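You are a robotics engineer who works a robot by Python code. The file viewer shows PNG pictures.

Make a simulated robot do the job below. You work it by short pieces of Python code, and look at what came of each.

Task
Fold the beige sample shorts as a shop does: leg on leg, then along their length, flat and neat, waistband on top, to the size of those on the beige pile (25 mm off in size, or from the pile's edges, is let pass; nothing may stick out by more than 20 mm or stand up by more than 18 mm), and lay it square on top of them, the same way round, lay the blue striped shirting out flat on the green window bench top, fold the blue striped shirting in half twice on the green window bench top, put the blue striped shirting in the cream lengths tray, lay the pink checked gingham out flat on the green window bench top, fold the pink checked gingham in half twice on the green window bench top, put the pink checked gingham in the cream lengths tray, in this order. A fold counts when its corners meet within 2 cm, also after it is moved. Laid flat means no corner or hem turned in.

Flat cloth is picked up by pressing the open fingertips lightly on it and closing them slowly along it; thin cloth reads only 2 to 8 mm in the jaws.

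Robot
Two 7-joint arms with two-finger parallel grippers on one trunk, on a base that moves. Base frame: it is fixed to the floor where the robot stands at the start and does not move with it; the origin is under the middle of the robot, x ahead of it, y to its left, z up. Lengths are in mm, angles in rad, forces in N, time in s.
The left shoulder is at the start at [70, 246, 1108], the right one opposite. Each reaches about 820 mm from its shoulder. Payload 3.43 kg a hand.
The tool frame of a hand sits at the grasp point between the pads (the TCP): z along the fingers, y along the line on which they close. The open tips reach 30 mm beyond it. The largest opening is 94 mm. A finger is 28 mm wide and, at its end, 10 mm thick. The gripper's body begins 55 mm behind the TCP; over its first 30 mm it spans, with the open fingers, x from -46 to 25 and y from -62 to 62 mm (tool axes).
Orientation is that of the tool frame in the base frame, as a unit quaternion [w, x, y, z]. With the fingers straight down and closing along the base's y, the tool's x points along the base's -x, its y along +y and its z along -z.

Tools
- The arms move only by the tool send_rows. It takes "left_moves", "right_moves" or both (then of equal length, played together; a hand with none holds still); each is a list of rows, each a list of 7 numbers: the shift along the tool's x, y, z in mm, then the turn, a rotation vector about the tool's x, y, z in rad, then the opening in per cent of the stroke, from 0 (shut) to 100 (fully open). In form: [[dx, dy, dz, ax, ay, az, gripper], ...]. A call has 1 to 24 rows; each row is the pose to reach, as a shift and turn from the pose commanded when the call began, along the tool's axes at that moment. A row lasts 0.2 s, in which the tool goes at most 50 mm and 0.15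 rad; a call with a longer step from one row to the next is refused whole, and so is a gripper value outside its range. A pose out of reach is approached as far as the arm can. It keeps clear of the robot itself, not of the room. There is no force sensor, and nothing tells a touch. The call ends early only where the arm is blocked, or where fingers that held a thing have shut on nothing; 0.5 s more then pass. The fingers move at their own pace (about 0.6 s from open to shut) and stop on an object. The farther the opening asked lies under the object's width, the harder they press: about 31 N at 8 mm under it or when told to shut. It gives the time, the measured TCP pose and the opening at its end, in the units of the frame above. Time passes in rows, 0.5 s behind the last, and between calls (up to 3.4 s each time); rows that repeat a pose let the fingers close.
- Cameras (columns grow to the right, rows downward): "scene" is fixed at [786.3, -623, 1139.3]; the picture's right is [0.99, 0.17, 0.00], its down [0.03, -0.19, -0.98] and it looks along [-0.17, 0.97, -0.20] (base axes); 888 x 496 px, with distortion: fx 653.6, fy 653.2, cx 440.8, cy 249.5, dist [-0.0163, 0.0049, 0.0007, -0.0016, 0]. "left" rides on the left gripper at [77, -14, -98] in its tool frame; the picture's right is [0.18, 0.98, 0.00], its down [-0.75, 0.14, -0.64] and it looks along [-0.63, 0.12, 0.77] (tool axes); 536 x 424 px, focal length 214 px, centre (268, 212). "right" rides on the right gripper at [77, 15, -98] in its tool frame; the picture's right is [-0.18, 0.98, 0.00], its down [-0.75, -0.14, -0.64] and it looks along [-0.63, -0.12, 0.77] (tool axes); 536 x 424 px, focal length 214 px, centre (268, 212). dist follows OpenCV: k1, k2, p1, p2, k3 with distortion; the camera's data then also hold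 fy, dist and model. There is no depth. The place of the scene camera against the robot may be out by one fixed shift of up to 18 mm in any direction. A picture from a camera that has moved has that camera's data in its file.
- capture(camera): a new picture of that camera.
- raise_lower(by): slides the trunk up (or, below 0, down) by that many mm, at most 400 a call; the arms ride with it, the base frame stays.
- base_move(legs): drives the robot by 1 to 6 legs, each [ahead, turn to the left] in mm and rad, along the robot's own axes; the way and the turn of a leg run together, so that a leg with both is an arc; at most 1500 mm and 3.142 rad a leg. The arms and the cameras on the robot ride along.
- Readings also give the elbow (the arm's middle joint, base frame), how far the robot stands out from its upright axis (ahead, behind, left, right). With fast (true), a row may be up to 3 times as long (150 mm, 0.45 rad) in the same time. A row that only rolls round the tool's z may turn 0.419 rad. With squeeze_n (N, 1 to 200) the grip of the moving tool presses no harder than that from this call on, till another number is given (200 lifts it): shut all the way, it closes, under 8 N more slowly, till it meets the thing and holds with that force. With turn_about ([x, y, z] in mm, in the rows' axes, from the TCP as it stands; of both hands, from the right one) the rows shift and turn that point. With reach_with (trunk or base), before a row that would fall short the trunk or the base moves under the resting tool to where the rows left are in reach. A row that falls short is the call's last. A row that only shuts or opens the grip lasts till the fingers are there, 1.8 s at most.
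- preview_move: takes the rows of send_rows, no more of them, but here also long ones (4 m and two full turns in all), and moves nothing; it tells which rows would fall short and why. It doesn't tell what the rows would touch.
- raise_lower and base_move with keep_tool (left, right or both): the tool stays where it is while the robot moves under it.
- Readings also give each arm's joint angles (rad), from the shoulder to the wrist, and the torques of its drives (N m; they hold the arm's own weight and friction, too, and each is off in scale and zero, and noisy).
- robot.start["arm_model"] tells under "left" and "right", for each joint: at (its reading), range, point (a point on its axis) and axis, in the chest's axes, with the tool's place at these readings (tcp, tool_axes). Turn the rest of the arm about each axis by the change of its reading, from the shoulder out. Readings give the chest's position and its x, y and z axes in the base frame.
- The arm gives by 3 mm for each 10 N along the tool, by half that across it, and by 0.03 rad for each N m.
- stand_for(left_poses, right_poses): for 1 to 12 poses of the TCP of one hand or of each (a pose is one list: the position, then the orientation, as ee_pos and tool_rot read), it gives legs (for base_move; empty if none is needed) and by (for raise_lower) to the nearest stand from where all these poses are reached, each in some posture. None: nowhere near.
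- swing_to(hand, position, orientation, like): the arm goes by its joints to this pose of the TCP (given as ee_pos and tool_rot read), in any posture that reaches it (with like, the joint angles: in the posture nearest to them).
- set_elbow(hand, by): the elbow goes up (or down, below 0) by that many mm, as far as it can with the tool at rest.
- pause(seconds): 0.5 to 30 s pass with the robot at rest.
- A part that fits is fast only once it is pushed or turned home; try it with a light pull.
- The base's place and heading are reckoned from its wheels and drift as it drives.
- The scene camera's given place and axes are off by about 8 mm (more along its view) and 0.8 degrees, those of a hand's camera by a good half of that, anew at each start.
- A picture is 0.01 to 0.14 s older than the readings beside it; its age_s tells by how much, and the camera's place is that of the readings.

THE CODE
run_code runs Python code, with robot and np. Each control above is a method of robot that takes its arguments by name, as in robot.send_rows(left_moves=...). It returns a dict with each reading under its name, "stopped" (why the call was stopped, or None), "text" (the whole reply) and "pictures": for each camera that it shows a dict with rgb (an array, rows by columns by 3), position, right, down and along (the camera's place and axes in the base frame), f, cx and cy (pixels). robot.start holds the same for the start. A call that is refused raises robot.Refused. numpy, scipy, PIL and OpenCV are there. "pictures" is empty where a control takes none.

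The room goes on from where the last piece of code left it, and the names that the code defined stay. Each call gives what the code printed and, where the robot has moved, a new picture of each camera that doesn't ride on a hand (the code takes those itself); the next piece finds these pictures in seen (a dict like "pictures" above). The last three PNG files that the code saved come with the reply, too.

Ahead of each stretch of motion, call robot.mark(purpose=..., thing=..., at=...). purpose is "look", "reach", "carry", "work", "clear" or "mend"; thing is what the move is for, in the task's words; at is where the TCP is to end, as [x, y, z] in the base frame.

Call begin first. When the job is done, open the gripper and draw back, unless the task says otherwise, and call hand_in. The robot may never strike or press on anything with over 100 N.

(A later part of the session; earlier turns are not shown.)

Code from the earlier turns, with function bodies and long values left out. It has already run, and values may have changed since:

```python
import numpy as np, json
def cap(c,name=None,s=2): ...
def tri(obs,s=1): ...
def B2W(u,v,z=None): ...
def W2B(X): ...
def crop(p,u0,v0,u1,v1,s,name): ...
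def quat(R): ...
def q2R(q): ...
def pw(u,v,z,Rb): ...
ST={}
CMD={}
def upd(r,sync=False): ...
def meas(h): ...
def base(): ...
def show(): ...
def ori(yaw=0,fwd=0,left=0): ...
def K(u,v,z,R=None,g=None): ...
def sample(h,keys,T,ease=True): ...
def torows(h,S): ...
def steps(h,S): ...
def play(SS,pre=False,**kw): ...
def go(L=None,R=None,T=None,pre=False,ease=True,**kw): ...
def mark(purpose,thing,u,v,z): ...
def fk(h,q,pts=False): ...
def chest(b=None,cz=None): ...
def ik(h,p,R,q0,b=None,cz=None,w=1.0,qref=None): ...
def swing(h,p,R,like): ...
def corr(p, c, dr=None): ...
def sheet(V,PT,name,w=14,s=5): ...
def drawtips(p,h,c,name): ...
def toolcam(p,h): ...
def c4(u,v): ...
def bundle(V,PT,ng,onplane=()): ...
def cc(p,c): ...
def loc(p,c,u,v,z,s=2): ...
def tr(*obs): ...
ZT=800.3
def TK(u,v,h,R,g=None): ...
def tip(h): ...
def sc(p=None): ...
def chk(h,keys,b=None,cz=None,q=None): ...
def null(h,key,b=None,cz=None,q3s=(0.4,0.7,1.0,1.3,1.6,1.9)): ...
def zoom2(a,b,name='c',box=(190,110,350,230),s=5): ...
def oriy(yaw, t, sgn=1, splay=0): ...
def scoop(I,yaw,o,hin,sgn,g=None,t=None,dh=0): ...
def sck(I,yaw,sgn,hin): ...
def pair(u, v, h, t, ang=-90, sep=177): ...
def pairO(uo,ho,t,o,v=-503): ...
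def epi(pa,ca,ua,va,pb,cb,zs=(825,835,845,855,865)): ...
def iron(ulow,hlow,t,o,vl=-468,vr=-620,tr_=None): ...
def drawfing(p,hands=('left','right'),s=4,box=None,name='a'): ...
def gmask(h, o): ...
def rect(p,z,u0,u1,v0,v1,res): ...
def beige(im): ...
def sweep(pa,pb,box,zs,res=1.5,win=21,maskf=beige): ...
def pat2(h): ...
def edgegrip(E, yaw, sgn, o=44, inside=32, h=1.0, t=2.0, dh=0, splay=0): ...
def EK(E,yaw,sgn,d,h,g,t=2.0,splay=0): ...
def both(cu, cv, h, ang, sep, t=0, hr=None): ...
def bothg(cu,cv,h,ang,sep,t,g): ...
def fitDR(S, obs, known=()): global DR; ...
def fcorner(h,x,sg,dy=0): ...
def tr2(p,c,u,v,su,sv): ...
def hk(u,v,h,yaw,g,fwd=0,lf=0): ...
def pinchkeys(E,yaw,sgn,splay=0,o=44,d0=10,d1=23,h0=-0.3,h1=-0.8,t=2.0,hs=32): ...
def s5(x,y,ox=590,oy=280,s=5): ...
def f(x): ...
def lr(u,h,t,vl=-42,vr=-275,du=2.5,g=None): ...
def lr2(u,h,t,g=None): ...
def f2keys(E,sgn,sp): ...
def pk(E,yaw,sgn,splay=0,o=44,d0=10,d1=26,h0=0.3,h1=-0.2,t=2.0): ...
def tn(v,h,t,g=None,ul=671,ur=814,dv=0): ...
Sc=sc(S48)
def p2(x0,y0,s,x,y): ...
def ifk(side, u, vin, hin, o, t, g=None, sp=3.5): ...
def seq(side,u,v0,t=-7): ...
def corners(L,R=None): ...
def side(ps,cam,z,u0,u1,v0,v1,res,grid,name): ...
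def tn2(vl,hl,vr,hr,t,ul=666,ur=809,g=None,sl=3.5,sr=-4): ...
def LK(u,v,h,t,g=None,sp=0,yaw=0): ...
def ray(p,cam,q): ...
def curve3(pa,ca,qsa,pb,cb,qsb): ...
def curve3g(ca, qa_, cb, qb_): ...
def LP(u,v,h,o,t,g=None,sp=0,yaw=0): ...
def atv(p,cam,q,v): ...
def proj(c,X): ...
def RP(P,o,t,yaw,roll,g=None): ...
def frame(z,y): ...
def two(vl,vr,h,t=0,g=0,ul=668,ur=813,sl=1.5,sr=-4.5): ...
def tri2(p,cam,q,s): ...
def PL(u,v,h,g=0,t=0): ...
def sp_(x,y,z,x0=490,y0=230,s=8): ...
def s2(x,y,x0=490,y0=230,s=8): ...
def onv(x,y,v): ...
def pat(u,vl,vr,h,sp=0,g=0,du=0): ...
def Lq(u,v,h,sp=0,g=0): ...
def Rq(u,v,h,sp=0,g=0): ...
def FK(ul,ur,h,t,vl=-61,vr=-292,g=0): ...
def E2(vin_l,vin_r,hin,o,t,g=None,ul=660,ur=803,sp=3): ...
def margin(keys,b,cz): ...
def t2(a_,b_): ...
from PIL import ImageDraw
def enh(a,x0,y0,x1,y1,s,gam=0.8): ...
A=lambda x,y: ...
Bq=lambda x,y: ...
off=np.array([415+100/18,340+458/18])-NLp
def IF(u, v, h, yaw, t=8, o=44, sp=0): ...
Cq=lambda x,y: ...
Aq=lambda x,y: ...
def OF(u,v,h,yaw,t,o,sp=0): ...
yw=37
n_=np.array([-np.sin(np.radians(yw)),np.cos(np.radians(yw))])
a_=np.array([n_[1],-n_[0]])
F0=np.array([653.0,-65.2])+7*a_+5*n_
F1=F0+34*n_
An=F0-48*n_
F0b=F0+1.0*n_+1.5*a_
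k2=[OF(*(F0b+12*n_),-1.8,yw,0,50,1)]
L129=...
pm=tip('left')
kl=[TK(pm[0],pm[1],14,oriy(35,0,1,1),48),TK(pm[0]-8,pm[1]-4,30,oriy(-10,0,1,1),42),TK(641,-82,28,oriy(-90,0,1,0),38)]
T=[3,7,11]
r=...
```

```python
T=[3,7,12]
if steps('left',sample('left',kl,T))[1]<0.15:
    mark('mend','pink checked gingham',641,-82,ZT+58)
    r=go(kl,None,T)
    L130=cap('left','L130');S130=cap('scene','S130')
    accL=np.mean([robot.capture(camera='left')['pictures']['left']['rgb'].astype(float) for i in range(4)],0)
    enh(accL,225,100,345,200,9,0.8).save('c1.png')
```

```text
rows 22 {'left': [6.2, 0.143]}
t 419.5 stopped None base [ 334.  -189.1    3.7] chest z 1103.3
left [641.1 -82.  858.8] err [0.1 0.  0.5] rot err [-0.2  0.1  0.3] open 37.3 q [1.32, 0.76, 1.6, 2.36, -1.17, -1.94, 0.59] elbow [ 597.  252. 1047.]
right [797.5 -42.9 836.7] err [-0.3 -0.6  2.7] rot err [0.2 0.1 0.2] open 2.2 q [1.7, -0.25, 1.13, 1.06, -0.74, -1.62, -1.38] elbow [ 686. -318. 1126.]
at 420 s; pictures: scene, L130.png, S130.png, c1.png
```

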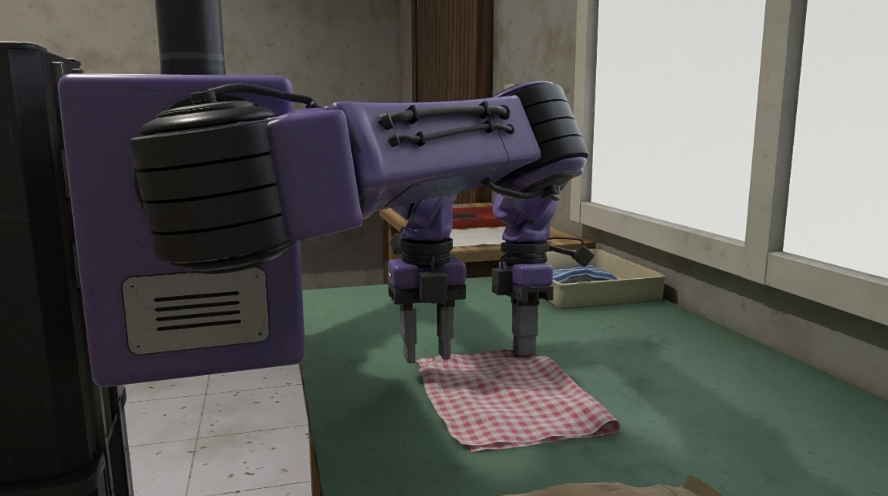

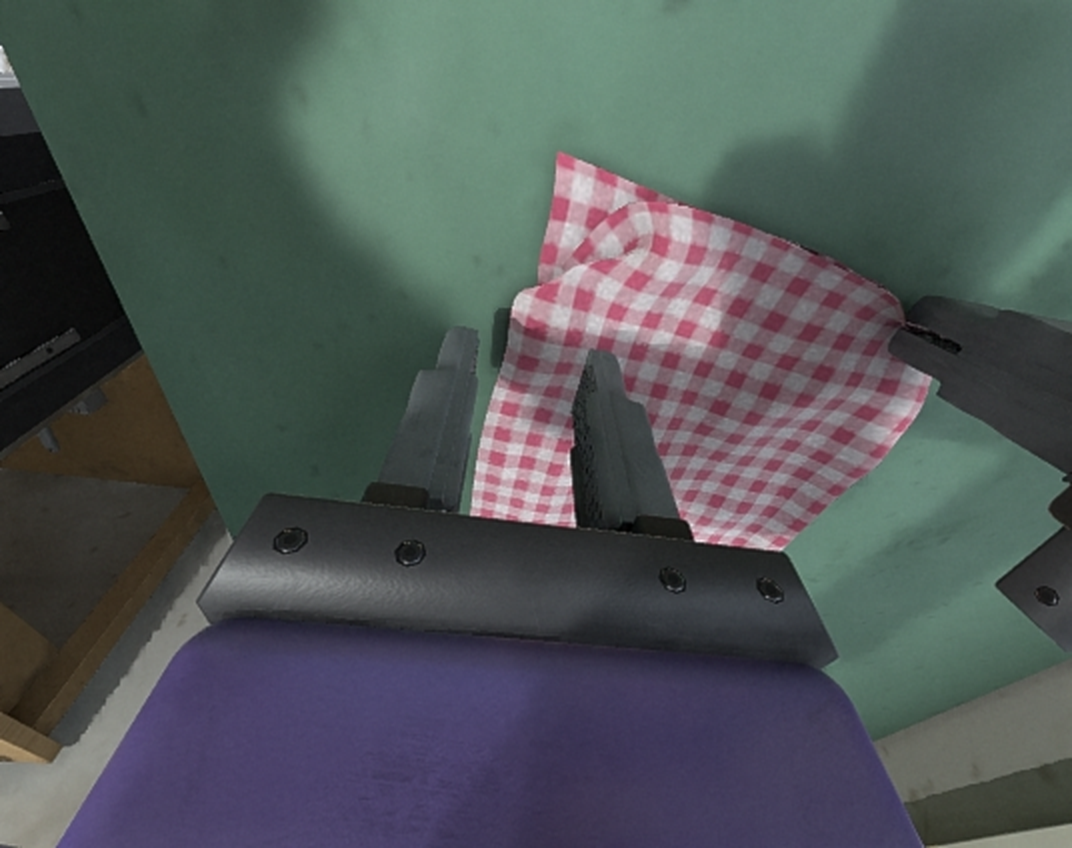

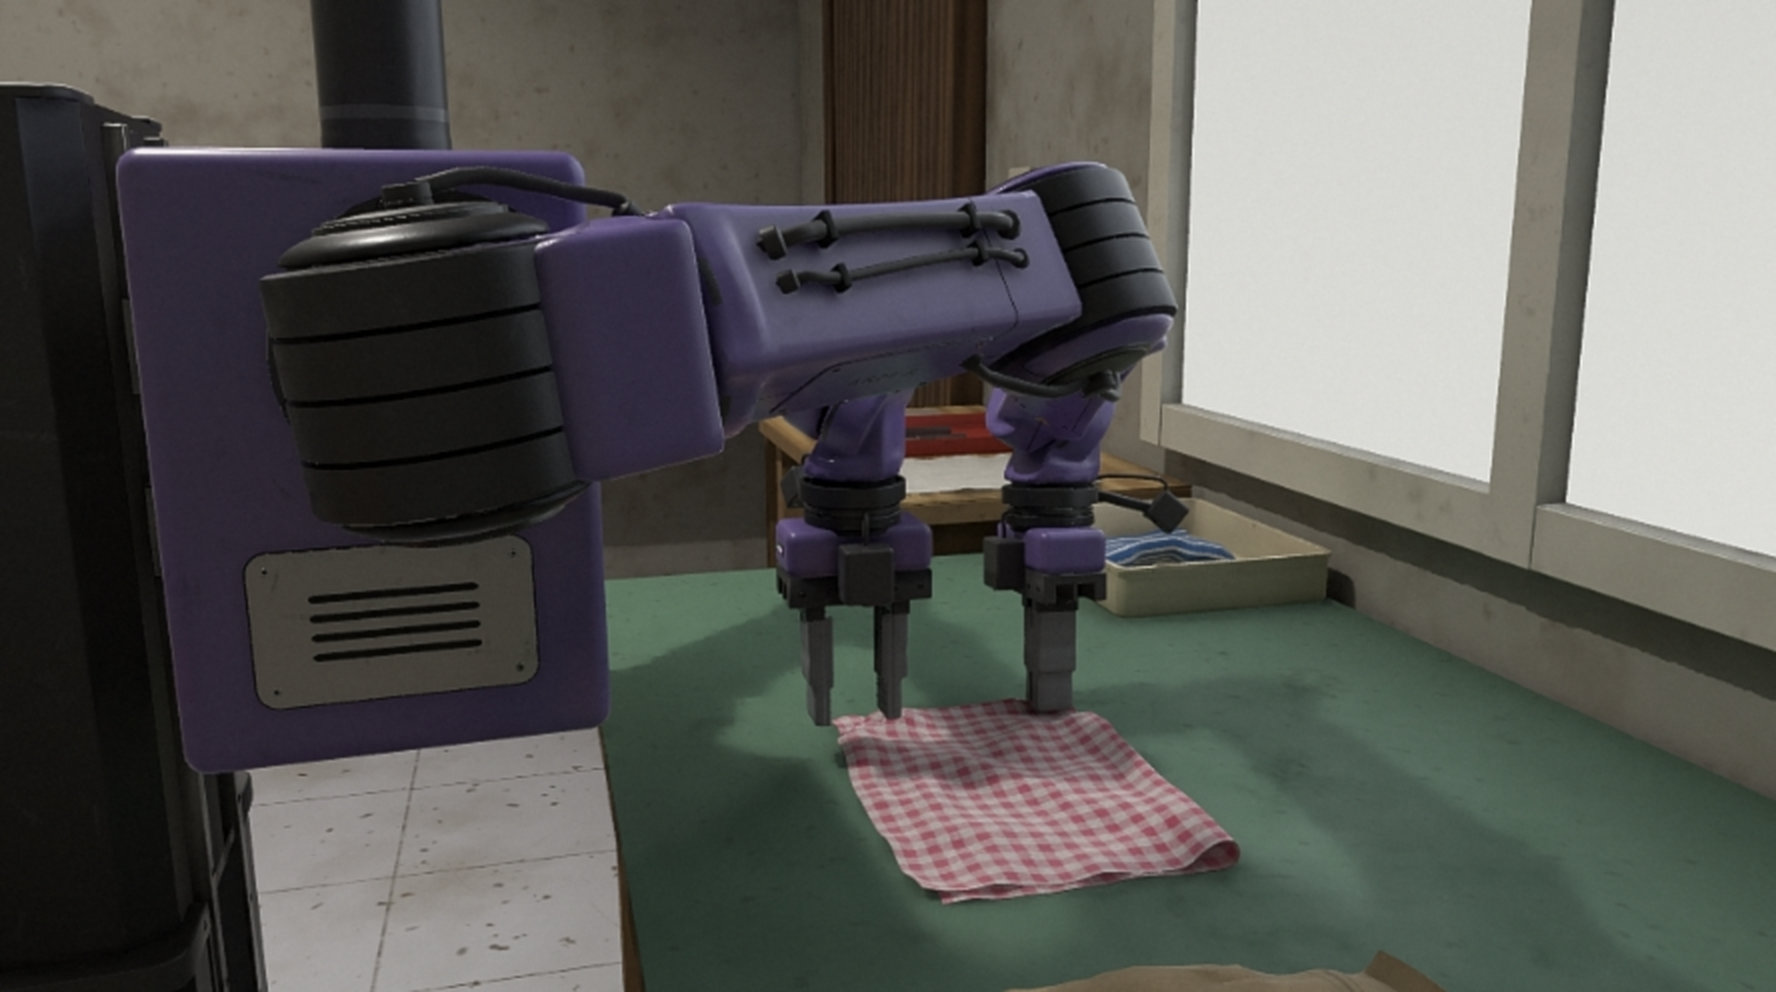

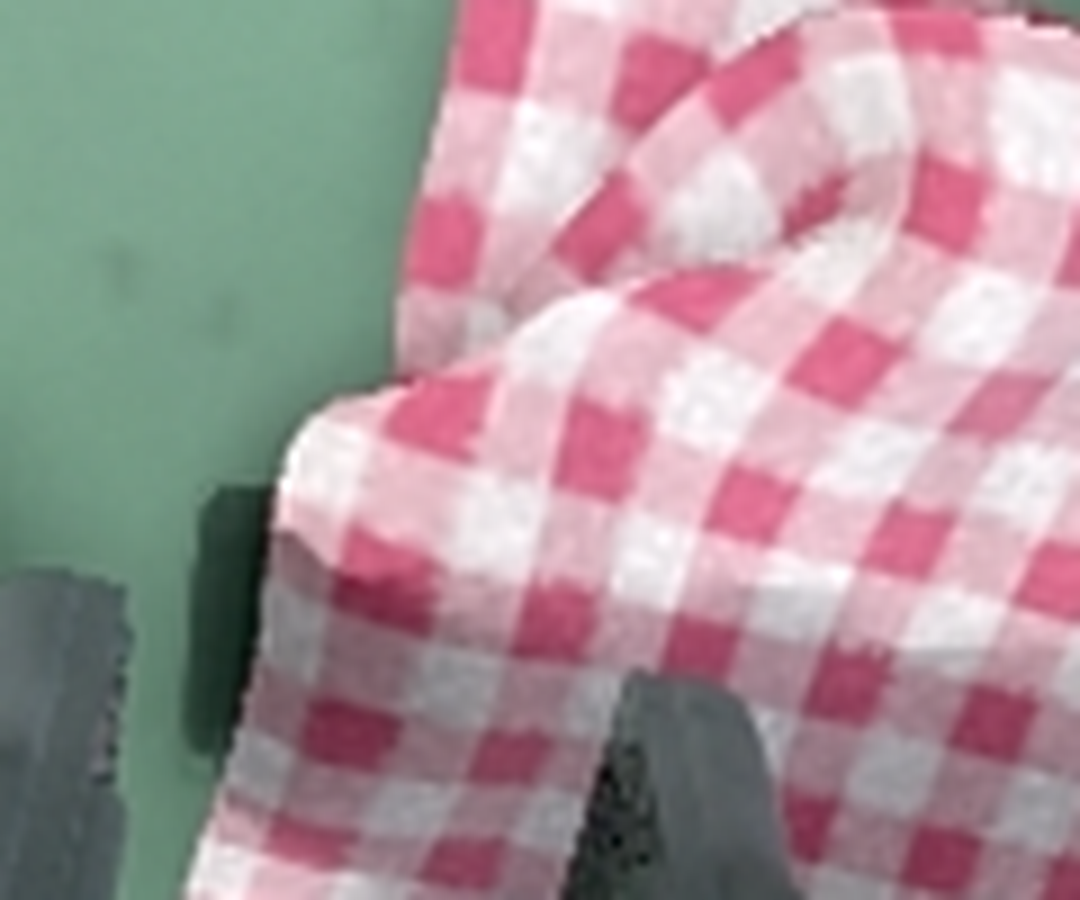

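```python
for q in [(305,420),(275,520),(258,640),(235,760),(190,890),(397,340),(500,305),(640,290),(860,220)]:
    print(q,[loc(L130,'left',*p2(225,100,9,*q),ZT+h)[:2].tolist() for h in (2,10,18)])
print('NL',loc(L130,'left',558,151,ZT+2))
acc=np.mean([robot.capture(camera='scene')['pictures']['scene']['rgb'].astype(float) for i in range(5)],0)
im=enh(acc,405,345,470,405,16);d=ImageDraw.Draw(im)
for q,col in [((305,420),'red'),((258,640),'blue'),((190,890),'black')]:
    for h in range(0,26,5):
        X=loc(L130,'left',*p2(225,100,9,*q),ZT+h);s=(proj(Sc,B2W(*X))[0][0]+off-[405,345])*16
        d.ellipse([s[0]-4,s[1]-4,s[0]+4,s[1]+4],fill=col);d.text((s[0]+6,s[1]),str(h),fill=col)
im.save('c3.png')
# triangulate with the previous (pressed) view
print(t2((L129,'left',*p2(215,120,9,670,365)),(L130,'left',*p2(225,100,9,385,580))),t2((L129,'left',*p2(215,120,9,512,232)),(L130,'left',*p2(225,100,9,350,735))))
```

```text
(305, 420) [[633.5, -65.5], [633.2, -62.0], [632.9, -58.6]]
(275, 520) [[632.4, -75.0], [632.1, -71.1], [631.9, -67.1]]
(258, 640) [[632.6, -87.0], [632.4, -82.5], [632.2, -77.9]]
(235, 760) [[632.4, -100.3], [632.1, -95.1], [631.9, -89.9]]
(190, 890) [[630.0, -116.6], [629.9, -110.5], [629.8, -104.5]]
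(397, 340) [[639.8, -57.3], [639.2, -54.2], [638.6, -51.2]]
(500, 305) [[647.5, -52.8], [646.5, -50.0], [645.5, -47.2]]
(640, 290) [[658.3, -49.5], [656.8, -46.9], [655.2, -44.2]]
(860, 220) [[673.9, -40.9], [671.6, -38.7], [669.2, -36.5]]
NL [638.3 -17.5 802.3]
(array([641.9, -77.2,   4.7]), [0.8, 0.8]) (array([642.3, -92.8,   6.3]), [0.0, 0.0])
at 420 s; pictures: c3.png
```

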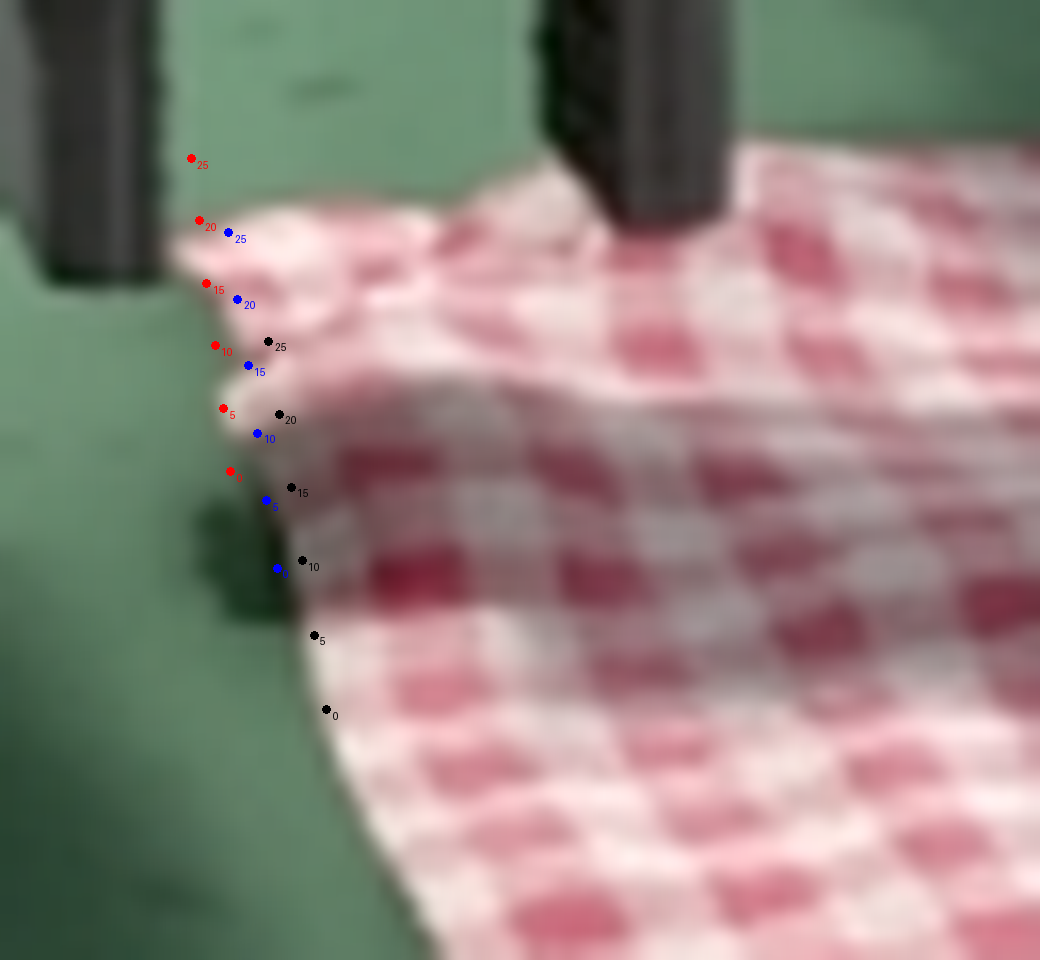

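```python
P_=lambda h,o,t,g=None,u=647,v=-88: LP(u,v,h,o,t,g,0,-90)
kl=[P_(9,28,1.2),P_(2.3,28,1.0),P_(2.3,14,0),P_(2.8,6,-7),P_(3.2,2,-8,0),P_(3.6,2,-8,0)]
T=[3,2,4,2,2,2]
k2=[P_(16,2,-8,0,649),P_(34,2,-8,0,654)]
r=go(kl+k2,None,T+[3,4],pre=True)
if 'short' not in r['text']:
    mark('mend','pink checked gingham',646,-88,ZT+33)
    r=go(kl,None,T,squeeze_n=12);L131=cap('left','L131')
    if ST['left_opening']>0.6:
        mark('mend','pink checked gingham',653,-88,ZT+64)
        r=go(k2,None,[3,4]);L132=cap('left','L132');S132=cap('scene','S132')
```

```text
rows 22 {'left': [8.778, 0.063]}
every row is in reach
rows 15 {'left': [8.778, 0.063]}
t 422.6 stopped None base [ 334.  -189.1    3.7] chest z 1103.7
left [650.3 -88.4 833.5] err [ 0.1 -0.4 -0.2] rot err [0.  0.1 0.1] open 0.0 q [1.28, 0.71, 1.58, 2.21, -1.1, -1.92, 0.48] elbow [ 604.  239. 1035.]
right [797.4 -42.9 836.7] err [-0.4 -0.5  2.7] rot err [0.2 0.1 0.2] open 2.2 q [1.7, -0.25, 1.13, 1.06, -0.74, -1.62, -1.38] elbow [ 686. -318. 1126.]
at 423 s; pictures: scene, L131.png
```

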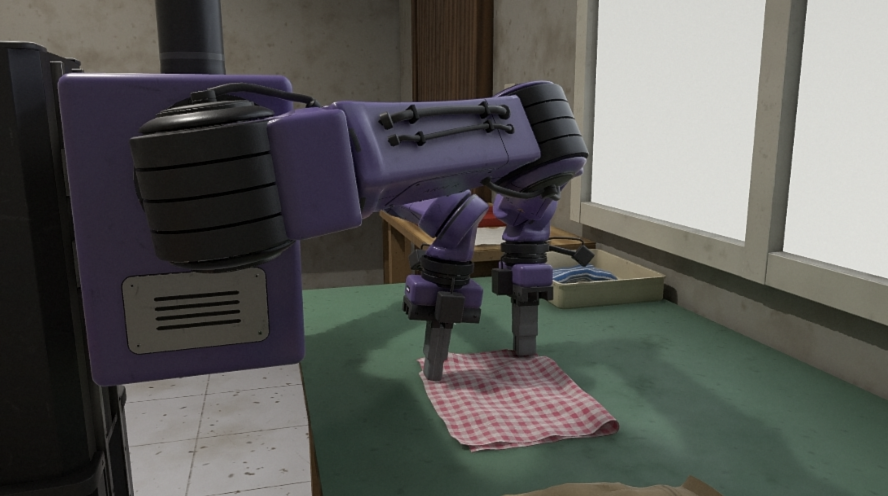

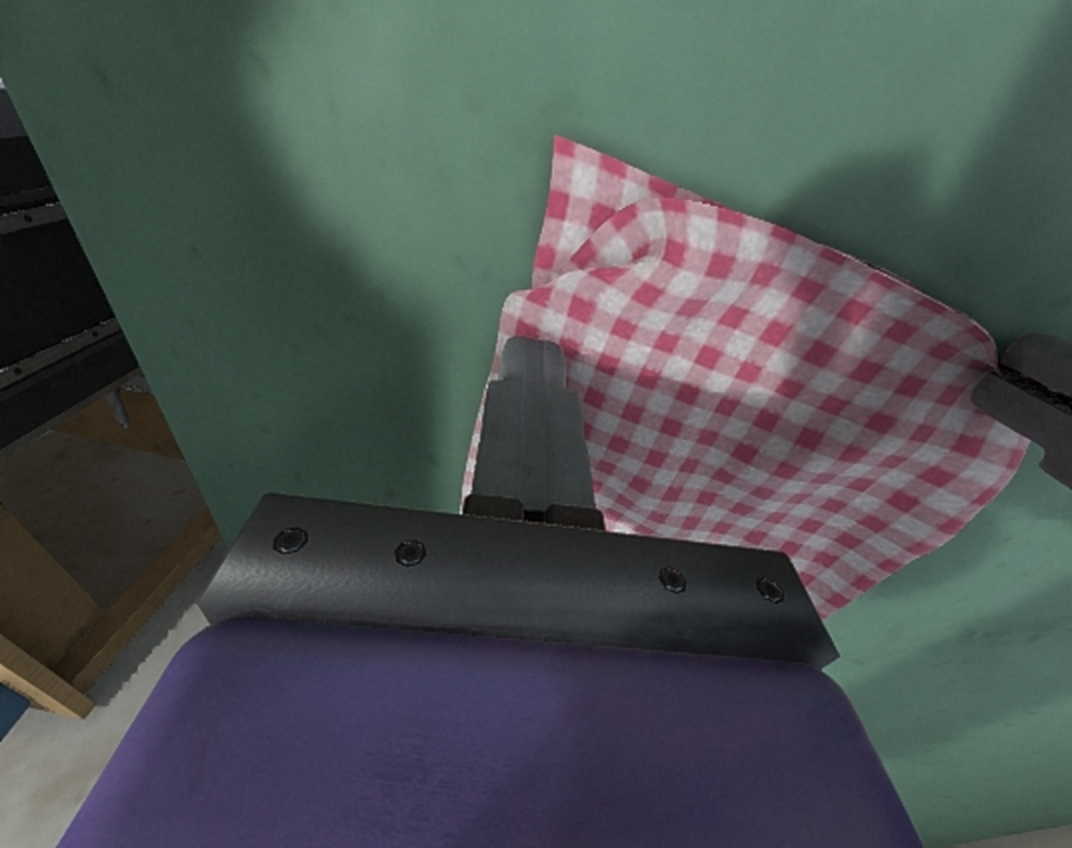

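```python
P_=lambda h,o,t,g=None,u=646,v=-88: LP(u,v,h,o,t,g,0,-90)
kl=[P_(6,12,-3),P_(5,22,3.4),P_(1.6,22,3.6),P_(1.6,14,5.4),P_(1.6,7,5.4),P_(2.0,2,5,0),P_(2.4,2,5,0)]
T=[2,3,2,2,2,2,2]
k2=[P_(16,2,2,0,649),P_(34,2,-4,0,654)]
r=go(kl+k2,None,T+[3,4],pre=True)
if 'short' not in r['text']:
    mark('mend','pink checked gingham',645,-88,ZT+32)
    r=go(kl,None,T);L131=cap('left','L131')
    if ST['left_opening']>0.6:
        mark('mend','pink checked gingham',653,-88,ZT+64)
        r=go(k2,None,[3,4]);L132=cap('left','L132');S132=cap('scene','S132')
```

```text
rows 22 {'left': [5.884, 0.047]}
every row is in reach
rows 15 {'left': [4.671, 0.047]}
t 425.9 stopped None base [ 334.  -189.1    3.7] chest z 1103.2
left [642.  -88.7 832.7] err [-0.4 -0.7  0.2] rot err [ 0.2 -0.3  0.1] open 1.6 q [1.27, 0.74, 1.53, 2.37, -1.37, -1.91, 0.62] elbow [ 598.  245. 1033.]
right [797.4 -42.9 836.7] err [-0.4 -0.5  2.7] rot err [0.2 0.1 0.2] open 2.2 q [1.7, -0.25, 1.13, 1.06, -0.74, -1.62, -1.38] elbow [ 686. -318. 1126.]
rows 7 {'left': [5.884, 0.031]}
t 427.6 stopped None base [ 334.  -189.1    3.7] chest z 1103.2
left [654.9 -88.7 864.4] err [-0.2 -0.7  0.1] rot err [ 0.2 -0.2  0.1] open 1.6 q [1.35, 0.72, 1.61, 2.26, -1.06, -1.95, 0.55] elbow [ 607.  241. 1052.]
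right [797.5 -42.9 836.7] err [-0.3 -0.6  2.7] rot err [0.2 0.1 0.2] open 2.2 q [1.7, -0.25, 1.13, 1.06, -0.74, -1.62, -1.38] elbow [ 686. -318. 1126.]
at 428 s; pictures: scene, L131.png, L132.png, S132.png
```

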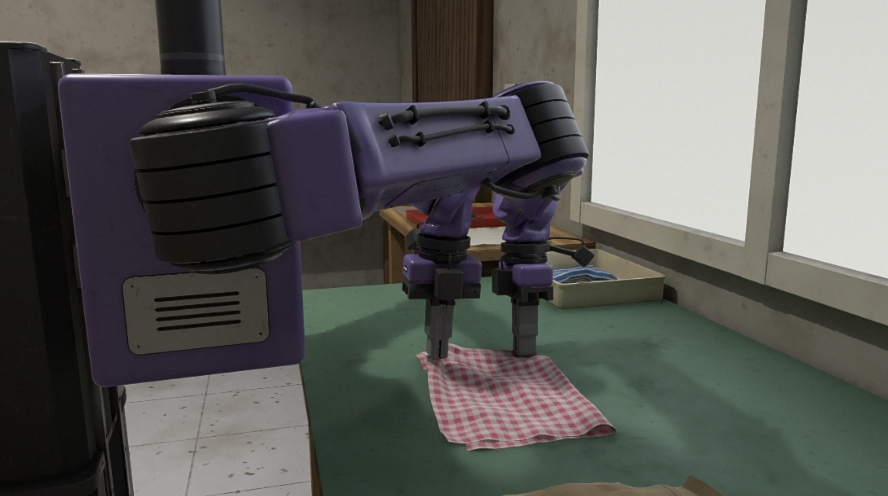

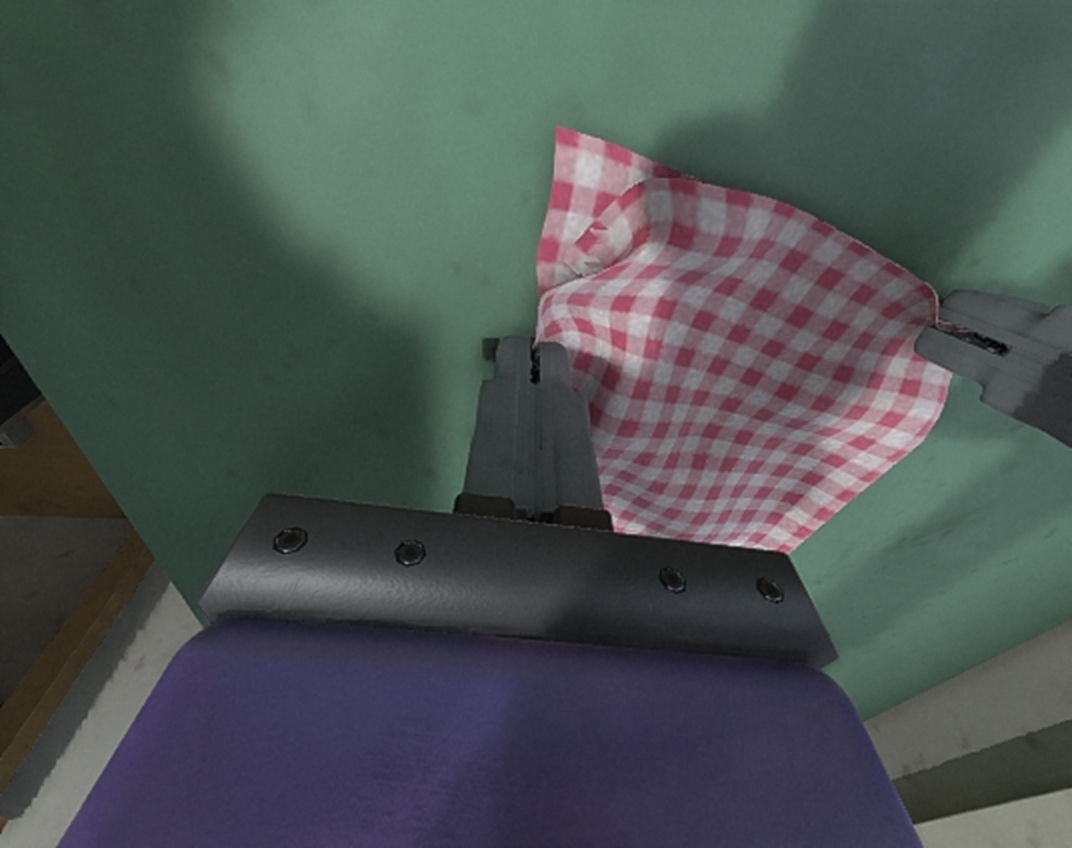

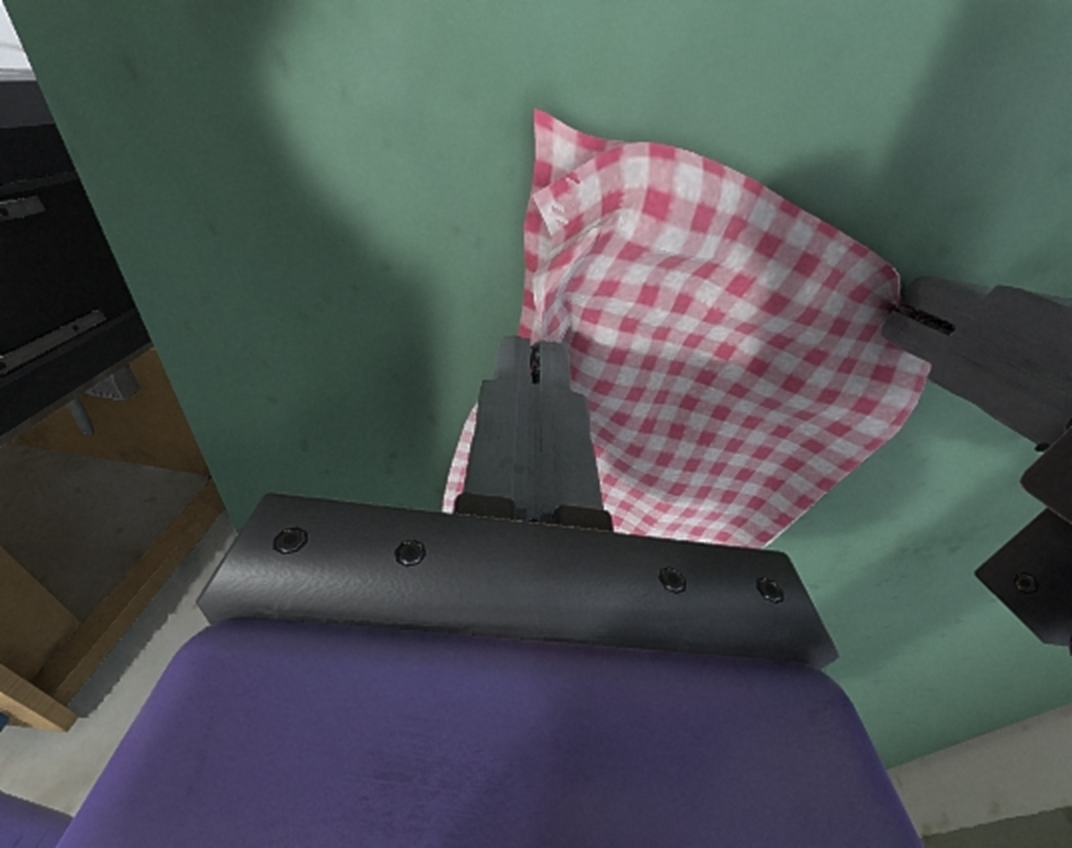

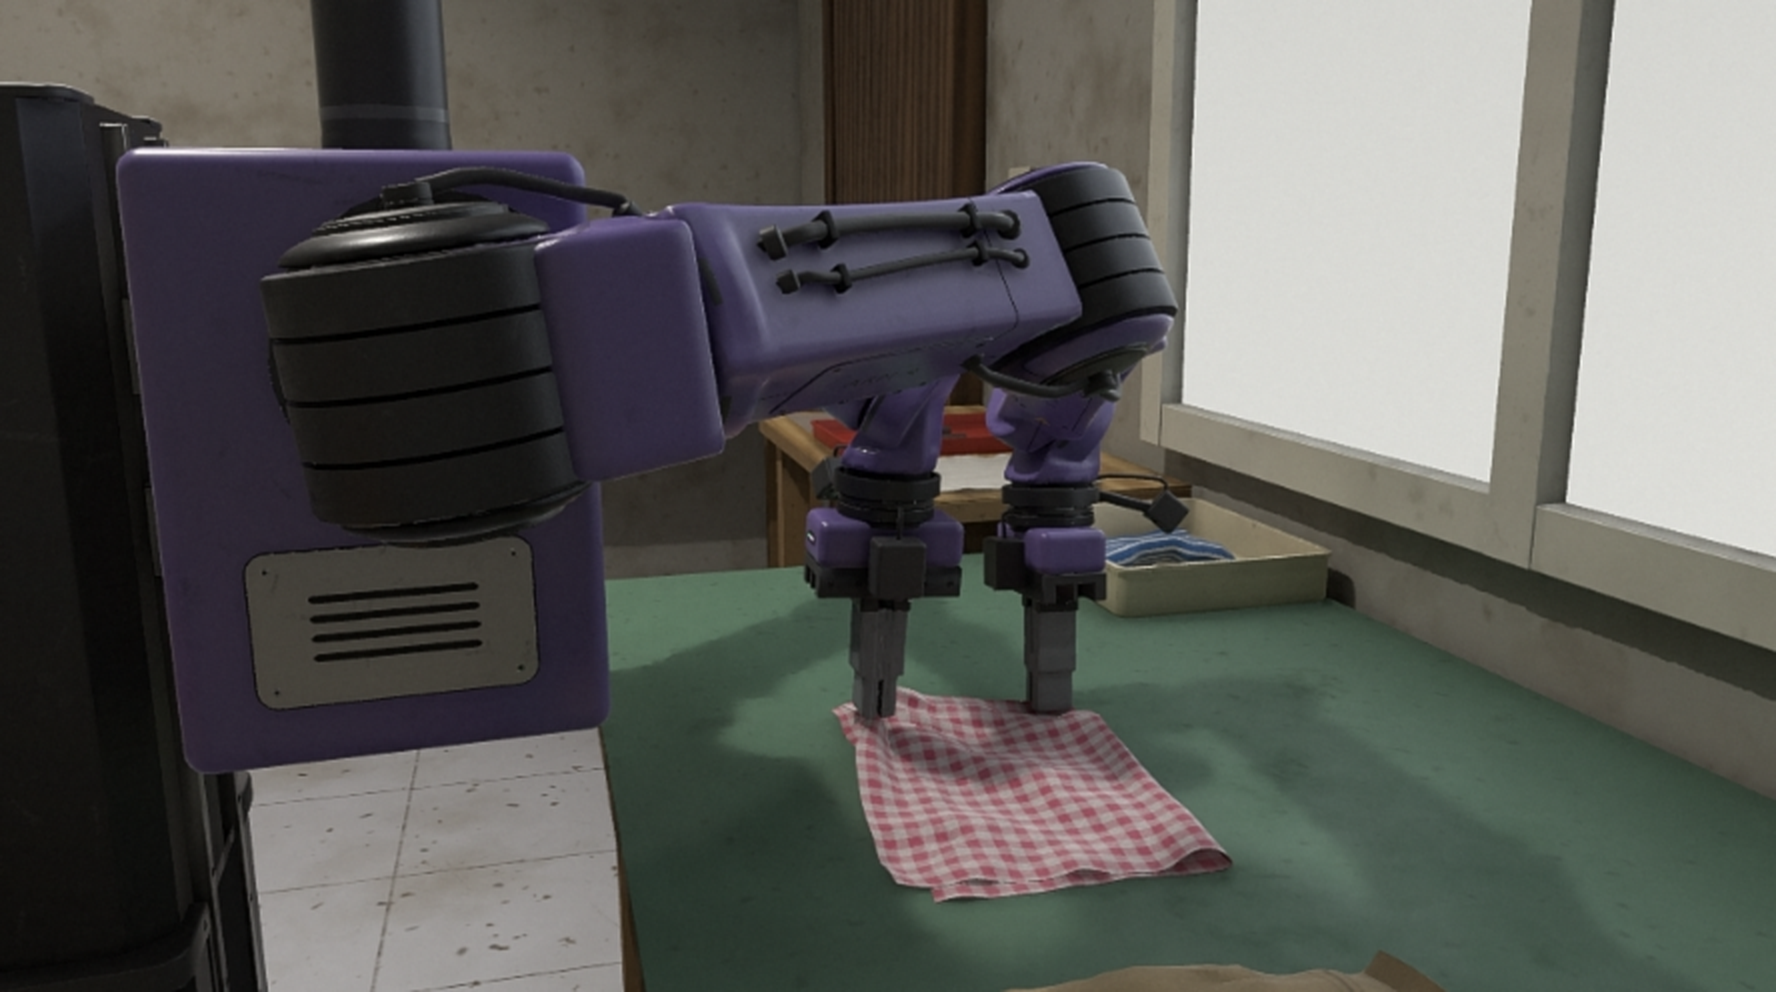

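```python
accL=np.mean([robot.capture(camera='left')['pictures']['left']['rgb'].astype(float) for i in range(4)],0)
enh(accL,245,48,335,178,8,0.9).save('c1.png');crop(L131,255,58,345,178,9,'c2')
acc=np.mean([robot.capture(camera='scene')['pictures']['scene']['rgb'].astype(float) for i in range(5)],0)
enh(acc,405,330,490,400,13).save('c3.png')
```

```text
at 428 s; pictures: c1.png, c2.png, c3.png
```

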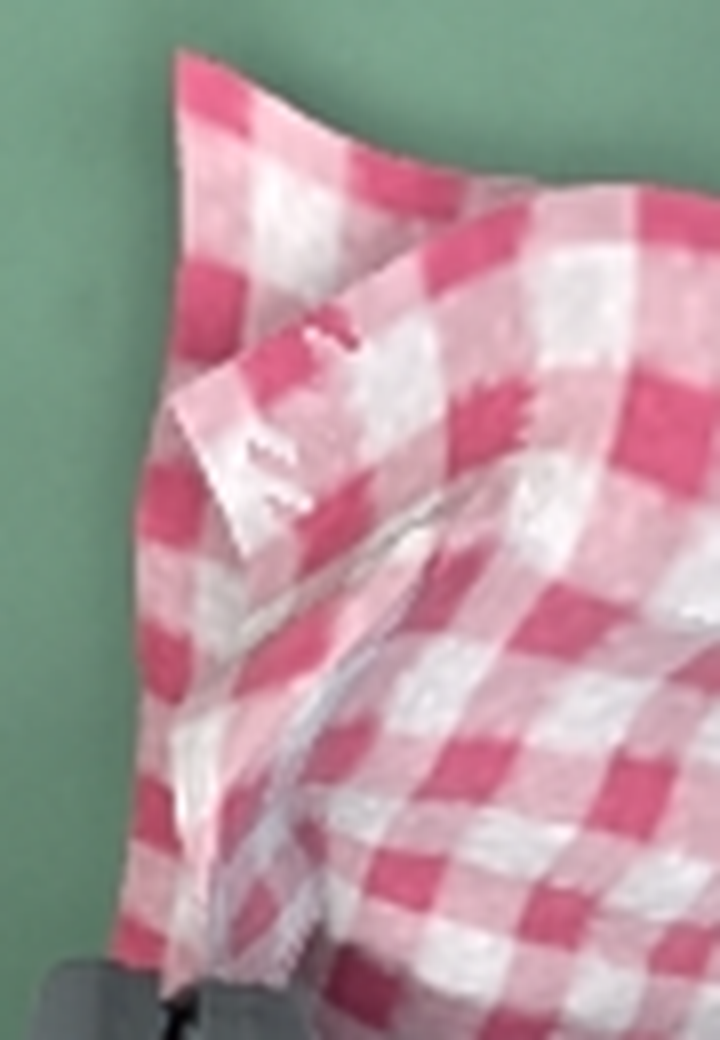

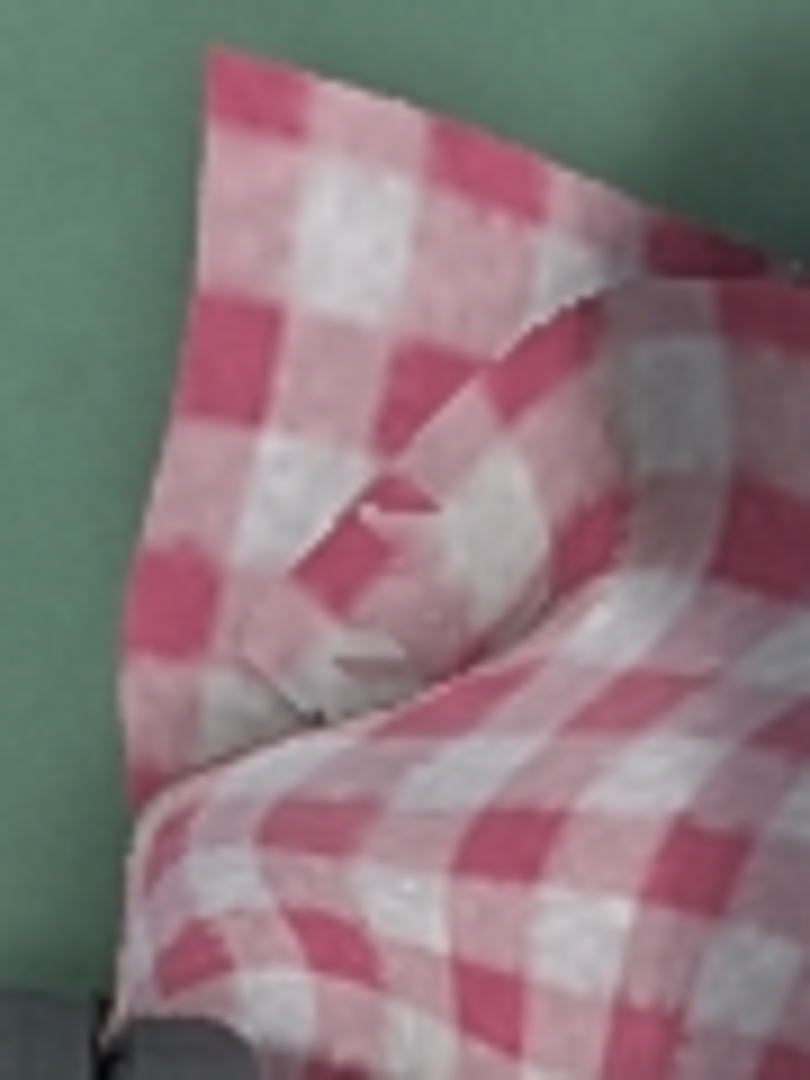

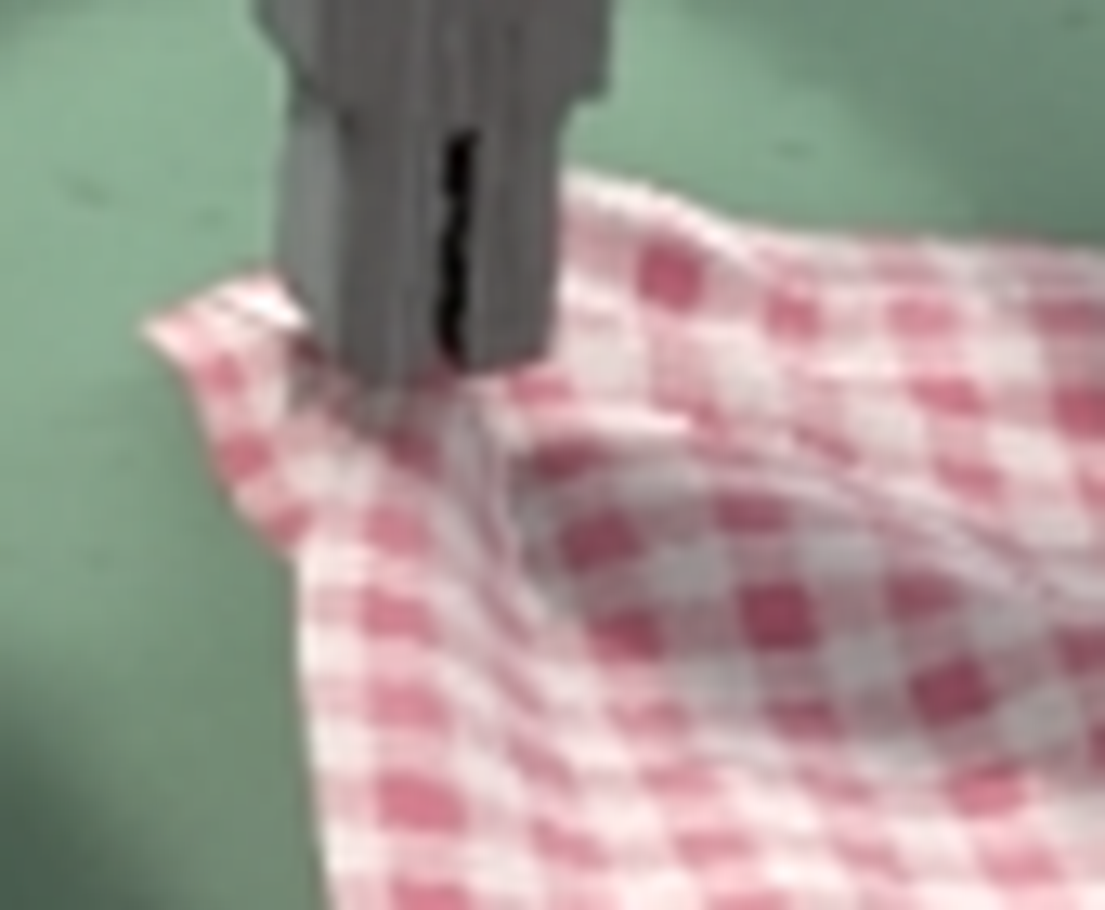

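```python
def ts(p,cam,q2,s1):
    X,res=tri([(cc(p,cam),*q2),(Sc,2*(s1[0]-off[0])+.5,2*(s1[1]-off[1])+.5)],2);X=W2B(X);X[2]-=ZT;return X.round(1),res
cl=lambda x,y:p2(245,48,8,x,y);cs=lambda x,y:(405+x/13,330+y/13)
print('NL',ts(L132,'left',cl(178,48),cs(143,328)))
print('tip',ts(L132,'left',cl(172,402),cs(228,297)))
print('b j1',ts(L132,'left',cl(210,310),cs(222,372)),'b j2',ts(L132,'left',cl(172,505),cs(243,455)),'b j3',ts(L132,'left',cl(165,660),cs(285,522)))
print('b j1 alt',ts(L132,'left',cl(210,310),cs(185,325)),'b j2',ts(L132,'left',cl(172,505),cs(222,372)),'b j3',ts(L132,'left',cl(165,660),cs(243,455)),'j4',ts(L132,'left',cl(158,810),cs(285,522)))
print('top i3 j1',ts(L132,'left',cl(670,430),cs(672,272)))
print('finger check',proj(Sc,B2W(tip('left')[0],tip('left')[1]-14,ZT+tip('left')[2]))[0][0]+off,cs(460,368))
crop(S132,440,410,630,460,6,'c3');crop(S130,440,410,630,460,6,'c2')
```

```text
NL (array([639.7, -14.9,   9.1]), [0.1, 0.1])
tip (array([644.4, -35.9,  19.8]), [0.6, 0.6])
b j1 (array([645.3, -30.9,   9.2]), [0.1, 0.1]) b j2 (array([644.5, -46.7,   5.5]), [0.3, 0.3]) b j3 (array([646. , -60.9,   3. ]), [0.5, 0.5])
b j1 alt (array([643.4, -29.7,  14.5]), [1.9, 1.9]) b j2 (array([643.7, -44.3,  14.3]), [1.3, 1.3]) b j3 (array([644.2, -58. ,  10. ]), [2.5, 2.5]) j4 (array([645.7, -72.7,   7.9]), [2.9, 2.9])
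top i3 j1 (array([689.7, -32.5,  15. ]), [7.2, 7.2])
finger check [439.11308367 359.01649578] (440.38461538461536, 358.3076923076923)
at 428 s; pictures: c3.png, c2.png
```

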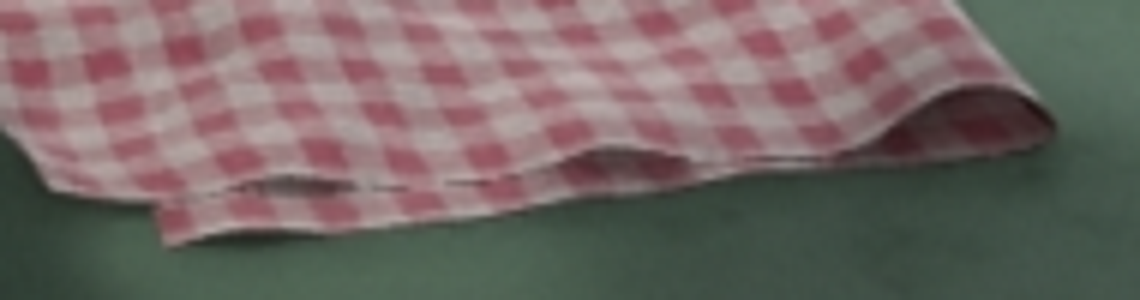

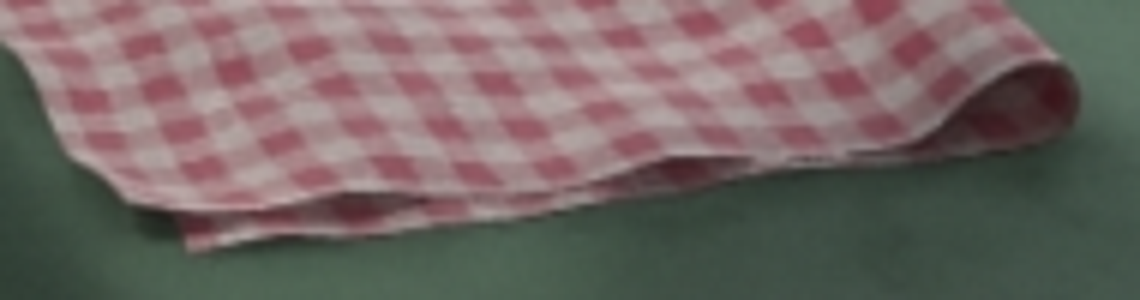

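```python
def RP(u,v,h,lean,t,g=0,yaw=0):
    # right hand, shut, wrist leaning to +u; (u,v,h) is the middle of the fingertips' lower (+u) edge
    R=oriy(yaw,t,-1,-lean);x=R[:,0];m=np.array([u,v,h])-14*x
    return TK(*m,R,g)
def boxes(p,R):
    pts=[]
    def box(x0,x1,y0,y1,z0,z1,n=5):
        g=np.array(np.meshgrid(np.linspace(x0,x1,n),np.linspace(y0,y1,n+3),np.linspace(z0,z1,n+2))).reshape(3,-1).T;pts.append(g)
    box(-14,14,-12,12,-55,30);box(-25,25,-62,62,-125,-55);box(-48,-20,-22,22,-120,-60);box(-40,40,-40,40,-190,-125);box(57,100,-36,36,-125,-78)
    return p+np.vstack(pts)@R.T
from scipy.spatial import cKDTree
def gap(a,b): return round(cKDTree(boxes(a[0],a[1])).query(boxes(b[0],b[1]))[0].min())
for lean in (25,32,40):
  for tR in (0,-10):
    for tL,spL in ((5,-10),(12,-10),(12,0)):
        a=TK(653,-92,30,oriy(-90,tL,1,spL),0);b=RP(650,-17,1,lean,tR)
        ql,el,_=ik('left',a[0],a[1],ST['left_joint angles']);qr,er,_=ik('right',b[0],b[1],ST['right_joint angles'])
        Pl=fk('left',ql,True)[2];Pr=fk('right',qr,True)[2]
        seg=lambda P:np.vstack([np.linspace(P[i],P[i+1],12) for i in range(3,6)])
        d=cKDTree(seg(Pl)).query(seg(Pr))[0].min()
        print(lean,tR,tL,spL,'gap',gap(a,b),'arms',round(d),'err',round(el),round(er),ql.round(2)[[1,3]],qr.round(2)[[1,3]])
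Pl=fk('left',np.array(ST['left_joint angles']),True)[2];Pr=fk('right',np.array(ST['right_joint angles']),True)[2];print('now',cKDTree(seg(Pl)).query(seg(Pr))[0].min(),gap(CMD['left'],CMD['right']))
```

```text
25 0 5 -10 gap 1 arms 92 err 0 0 [0.55 2.28] [-0.17  1.34]
25 0 12 -10 gap 2 arms 110 err 0 0 [0.54 2.35] [-0.17  1.34]
25 0 12 0 gap 1 arms 116 err 0 0 [0.72 2.44] [-0.17  1.34]
25 -10 5 -10 gap 2 arms 83 err 0 0 [0.55 2.28] [-0.32  1.16]
25 -10 12 -10 gap 1 arms 103 err 0 0 [0.54 2.35] [-0.32  1.16]
25 -10 12 0 gap 1 arms 112 err 0 0 [0.72 2.44] [-0.32  1.16]
32 0 5 -10 gap 2 arms 107 err 0 0 [0.55 2.28] [-0.18  1.24]
32 0 12 -10 gap 4 arms 130 err 0 0 [0.54 2.35] [-0.18  1.24]
32 0 12 0 gap 1 arms 131 err 0 0 [0.72 2.44] [-0.18  1.24]
32 -10 5 -10 gap 3 arms 96 err 0 0 [0.55 2.28] [-0.33  1.05]
32 -10 12 -10 gap 10 arms 121 err 0 0 [0.54 2.35] [-0.33  1.05]
32 -10 12 0 gap 1 arms 124 err 0 0 [0.72 2.44] [-0.33  1.05]
40 0 5 -10 gap 5 arms 121 err 0 0 [0.55 2.28] [-0.2  1.1]
40 0 12 -10 gap 10 arms 141 err 0 0 [0.54 2.35] [-0.2  1.1]
40 0 12 0 gap 8 arms 145 err 0 0 [0.72 2.44] [-0.2  1.1]
40 -10 5 -10 gap 16 arms 105 err 0 0 [0.55 2.28] [-0.35  0.91]
40 -10 12 -10 gap 25 arms 128 err 0 0 [0.54 2.35] [-0.35  0.91]
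40 -10 12 0 gap 9 arms 133 err 0 0 [0.72 2.44] [-0.35  0.91]
now 110.34187115107744 32
at 428 s; pictures: none, as the robot has not moved
```

```python
for yaw in (10,18,25):
  for lean in (34,40):
    a=TK(653,-92,32,oriy(-90,12,1,-10),0);b=RP(649,-17,1,lean,2,0,yaw)
    ql,el,_=ik('left',a[0],a[1],ST['left_joint angles']);qr,er,_=ik('right',b[0],b[1],ST['right_joint angles'])
    Pl=fk('left',ql,True)[2];Pr=fk('right',qr,True)[2]
    print(yaw,lean,'gap',gap(a,b),'arms',round(cKDTree(seg(Pl)).query(seg(Pr))[0].min()),'err',round(el),round(er),qr.round(2),'lowest',round(boxes(b[0],b[1])[280:,2].min()-ZT))
print(tip('right'),CMD['right'][0])
```

```text
10 34 gap 9 arms 129 err 0 0 [ 1.53 -0.23  1.27  1.15 -0.36 -1.78 -1.45] lowest 41
10 40 gap 21 arms 134 err 0 0 [ 1.47 -0.27  1.28  1.02 -0.24 -1.91 -1.45] lowest 27
18 34 gap 16 arms 123 err 0 0 [ 1.52 -0.29  1.27  1.08 -0.33 -1.89 -1.52] lowest 41
18 40 gap 30 arms 124 err 0 0 [ 1.47 -0.34  1.27  0.92 -0.2  -2.05 -1.5 ] lowest 27
25 34 gap 15 arms 116 err 0 0 [ 1.51 -0.34  1.26  1.02 -0.31 -1.99 -1.58] lowest 41
25 40 gap 30 arms 107 err 0 1 [ 1.26 -0.37  1.56  0.86 -0.38 -2.4  -1.31] lowest 27
[796.6 -46.5   6.6] [797.78530845 -42.35635332 833.98337691]
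at 428 s; pictures: none, as the robot has not moved
```

```python
kr=[ifk('R',797,-47,6,14,-5,14,1.5),ifk('R',795,-46,22,22,-2,22,3),RP(755,2,40,16,2,10,6),RP(690,2,34,32,2,0,13),RP(652,-13,22,39,2,0,16)]
pl=tip('left')
kl=[TK(653,-88,34,oriy(-90,-3,1,-1),0),TK(653,-88,34,oriy(-90,0,1,-3),0),TK(653,-88,34,oriy(-90,7,1,-7),0),TK(653,-88,33,oriy(-90,12,1,-10),0),TK(653,-88,33,oriy(-90,12,1,-10),0)]
T=[2,2,4,4,4]
Ls=sample('left',kl,T);Rs=sample('right',kr,T);print([gap(a,b) for a,b in zip(Ls,Rs)])
r=go(kl,kr,T,pre=True)
if 'short' not in r['text'] and steps('right',Rs)[1]<0.15:
    mark('mend','pink checked gingham',660,-10,ZT+52)
    r=go(kl,kr,T);L133=cap('left','L133');R133=cap('right','R133');S133=cap('scene','S133')
```

```text
[33, 35, 37, 40, 42, 46, 50, 45, 41, 37, 33, 29, 25, 22, 18, 17]
rows 16 {'left': [1.112, 0.037], 'right': [19.186, 0.087]}
every row is in reach
rows 16 {'left': [1.112, 0.037], 'right': [19.186, 0.087]}
t 431.4 stopped None base [ 334.  -189.1    3.7] chest z 1103.3
left [647.6 -93.6 862.3] err [ 0.8 -0.4  0.1] rot err [ 0.   0.1 -0. ] open 1.6 q [1.48, 0.57, 1.44, 2.36, -1.21, -2.11, 0.9] elbow [ 635.  207. 1075.]
right [659.9 -12.  854.4] err [-0.1 -0.1 -0. ] rot err [ 0.1 -0.1 -0.1] open 0.0 q [1.52, -0.33, 1.28, 0.95, -0.18, -2.03, -1.46] elbow [ 675. -295. 1081.]
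at 431 s; pictures: scene, L133.png, R133.png, S133.png
```

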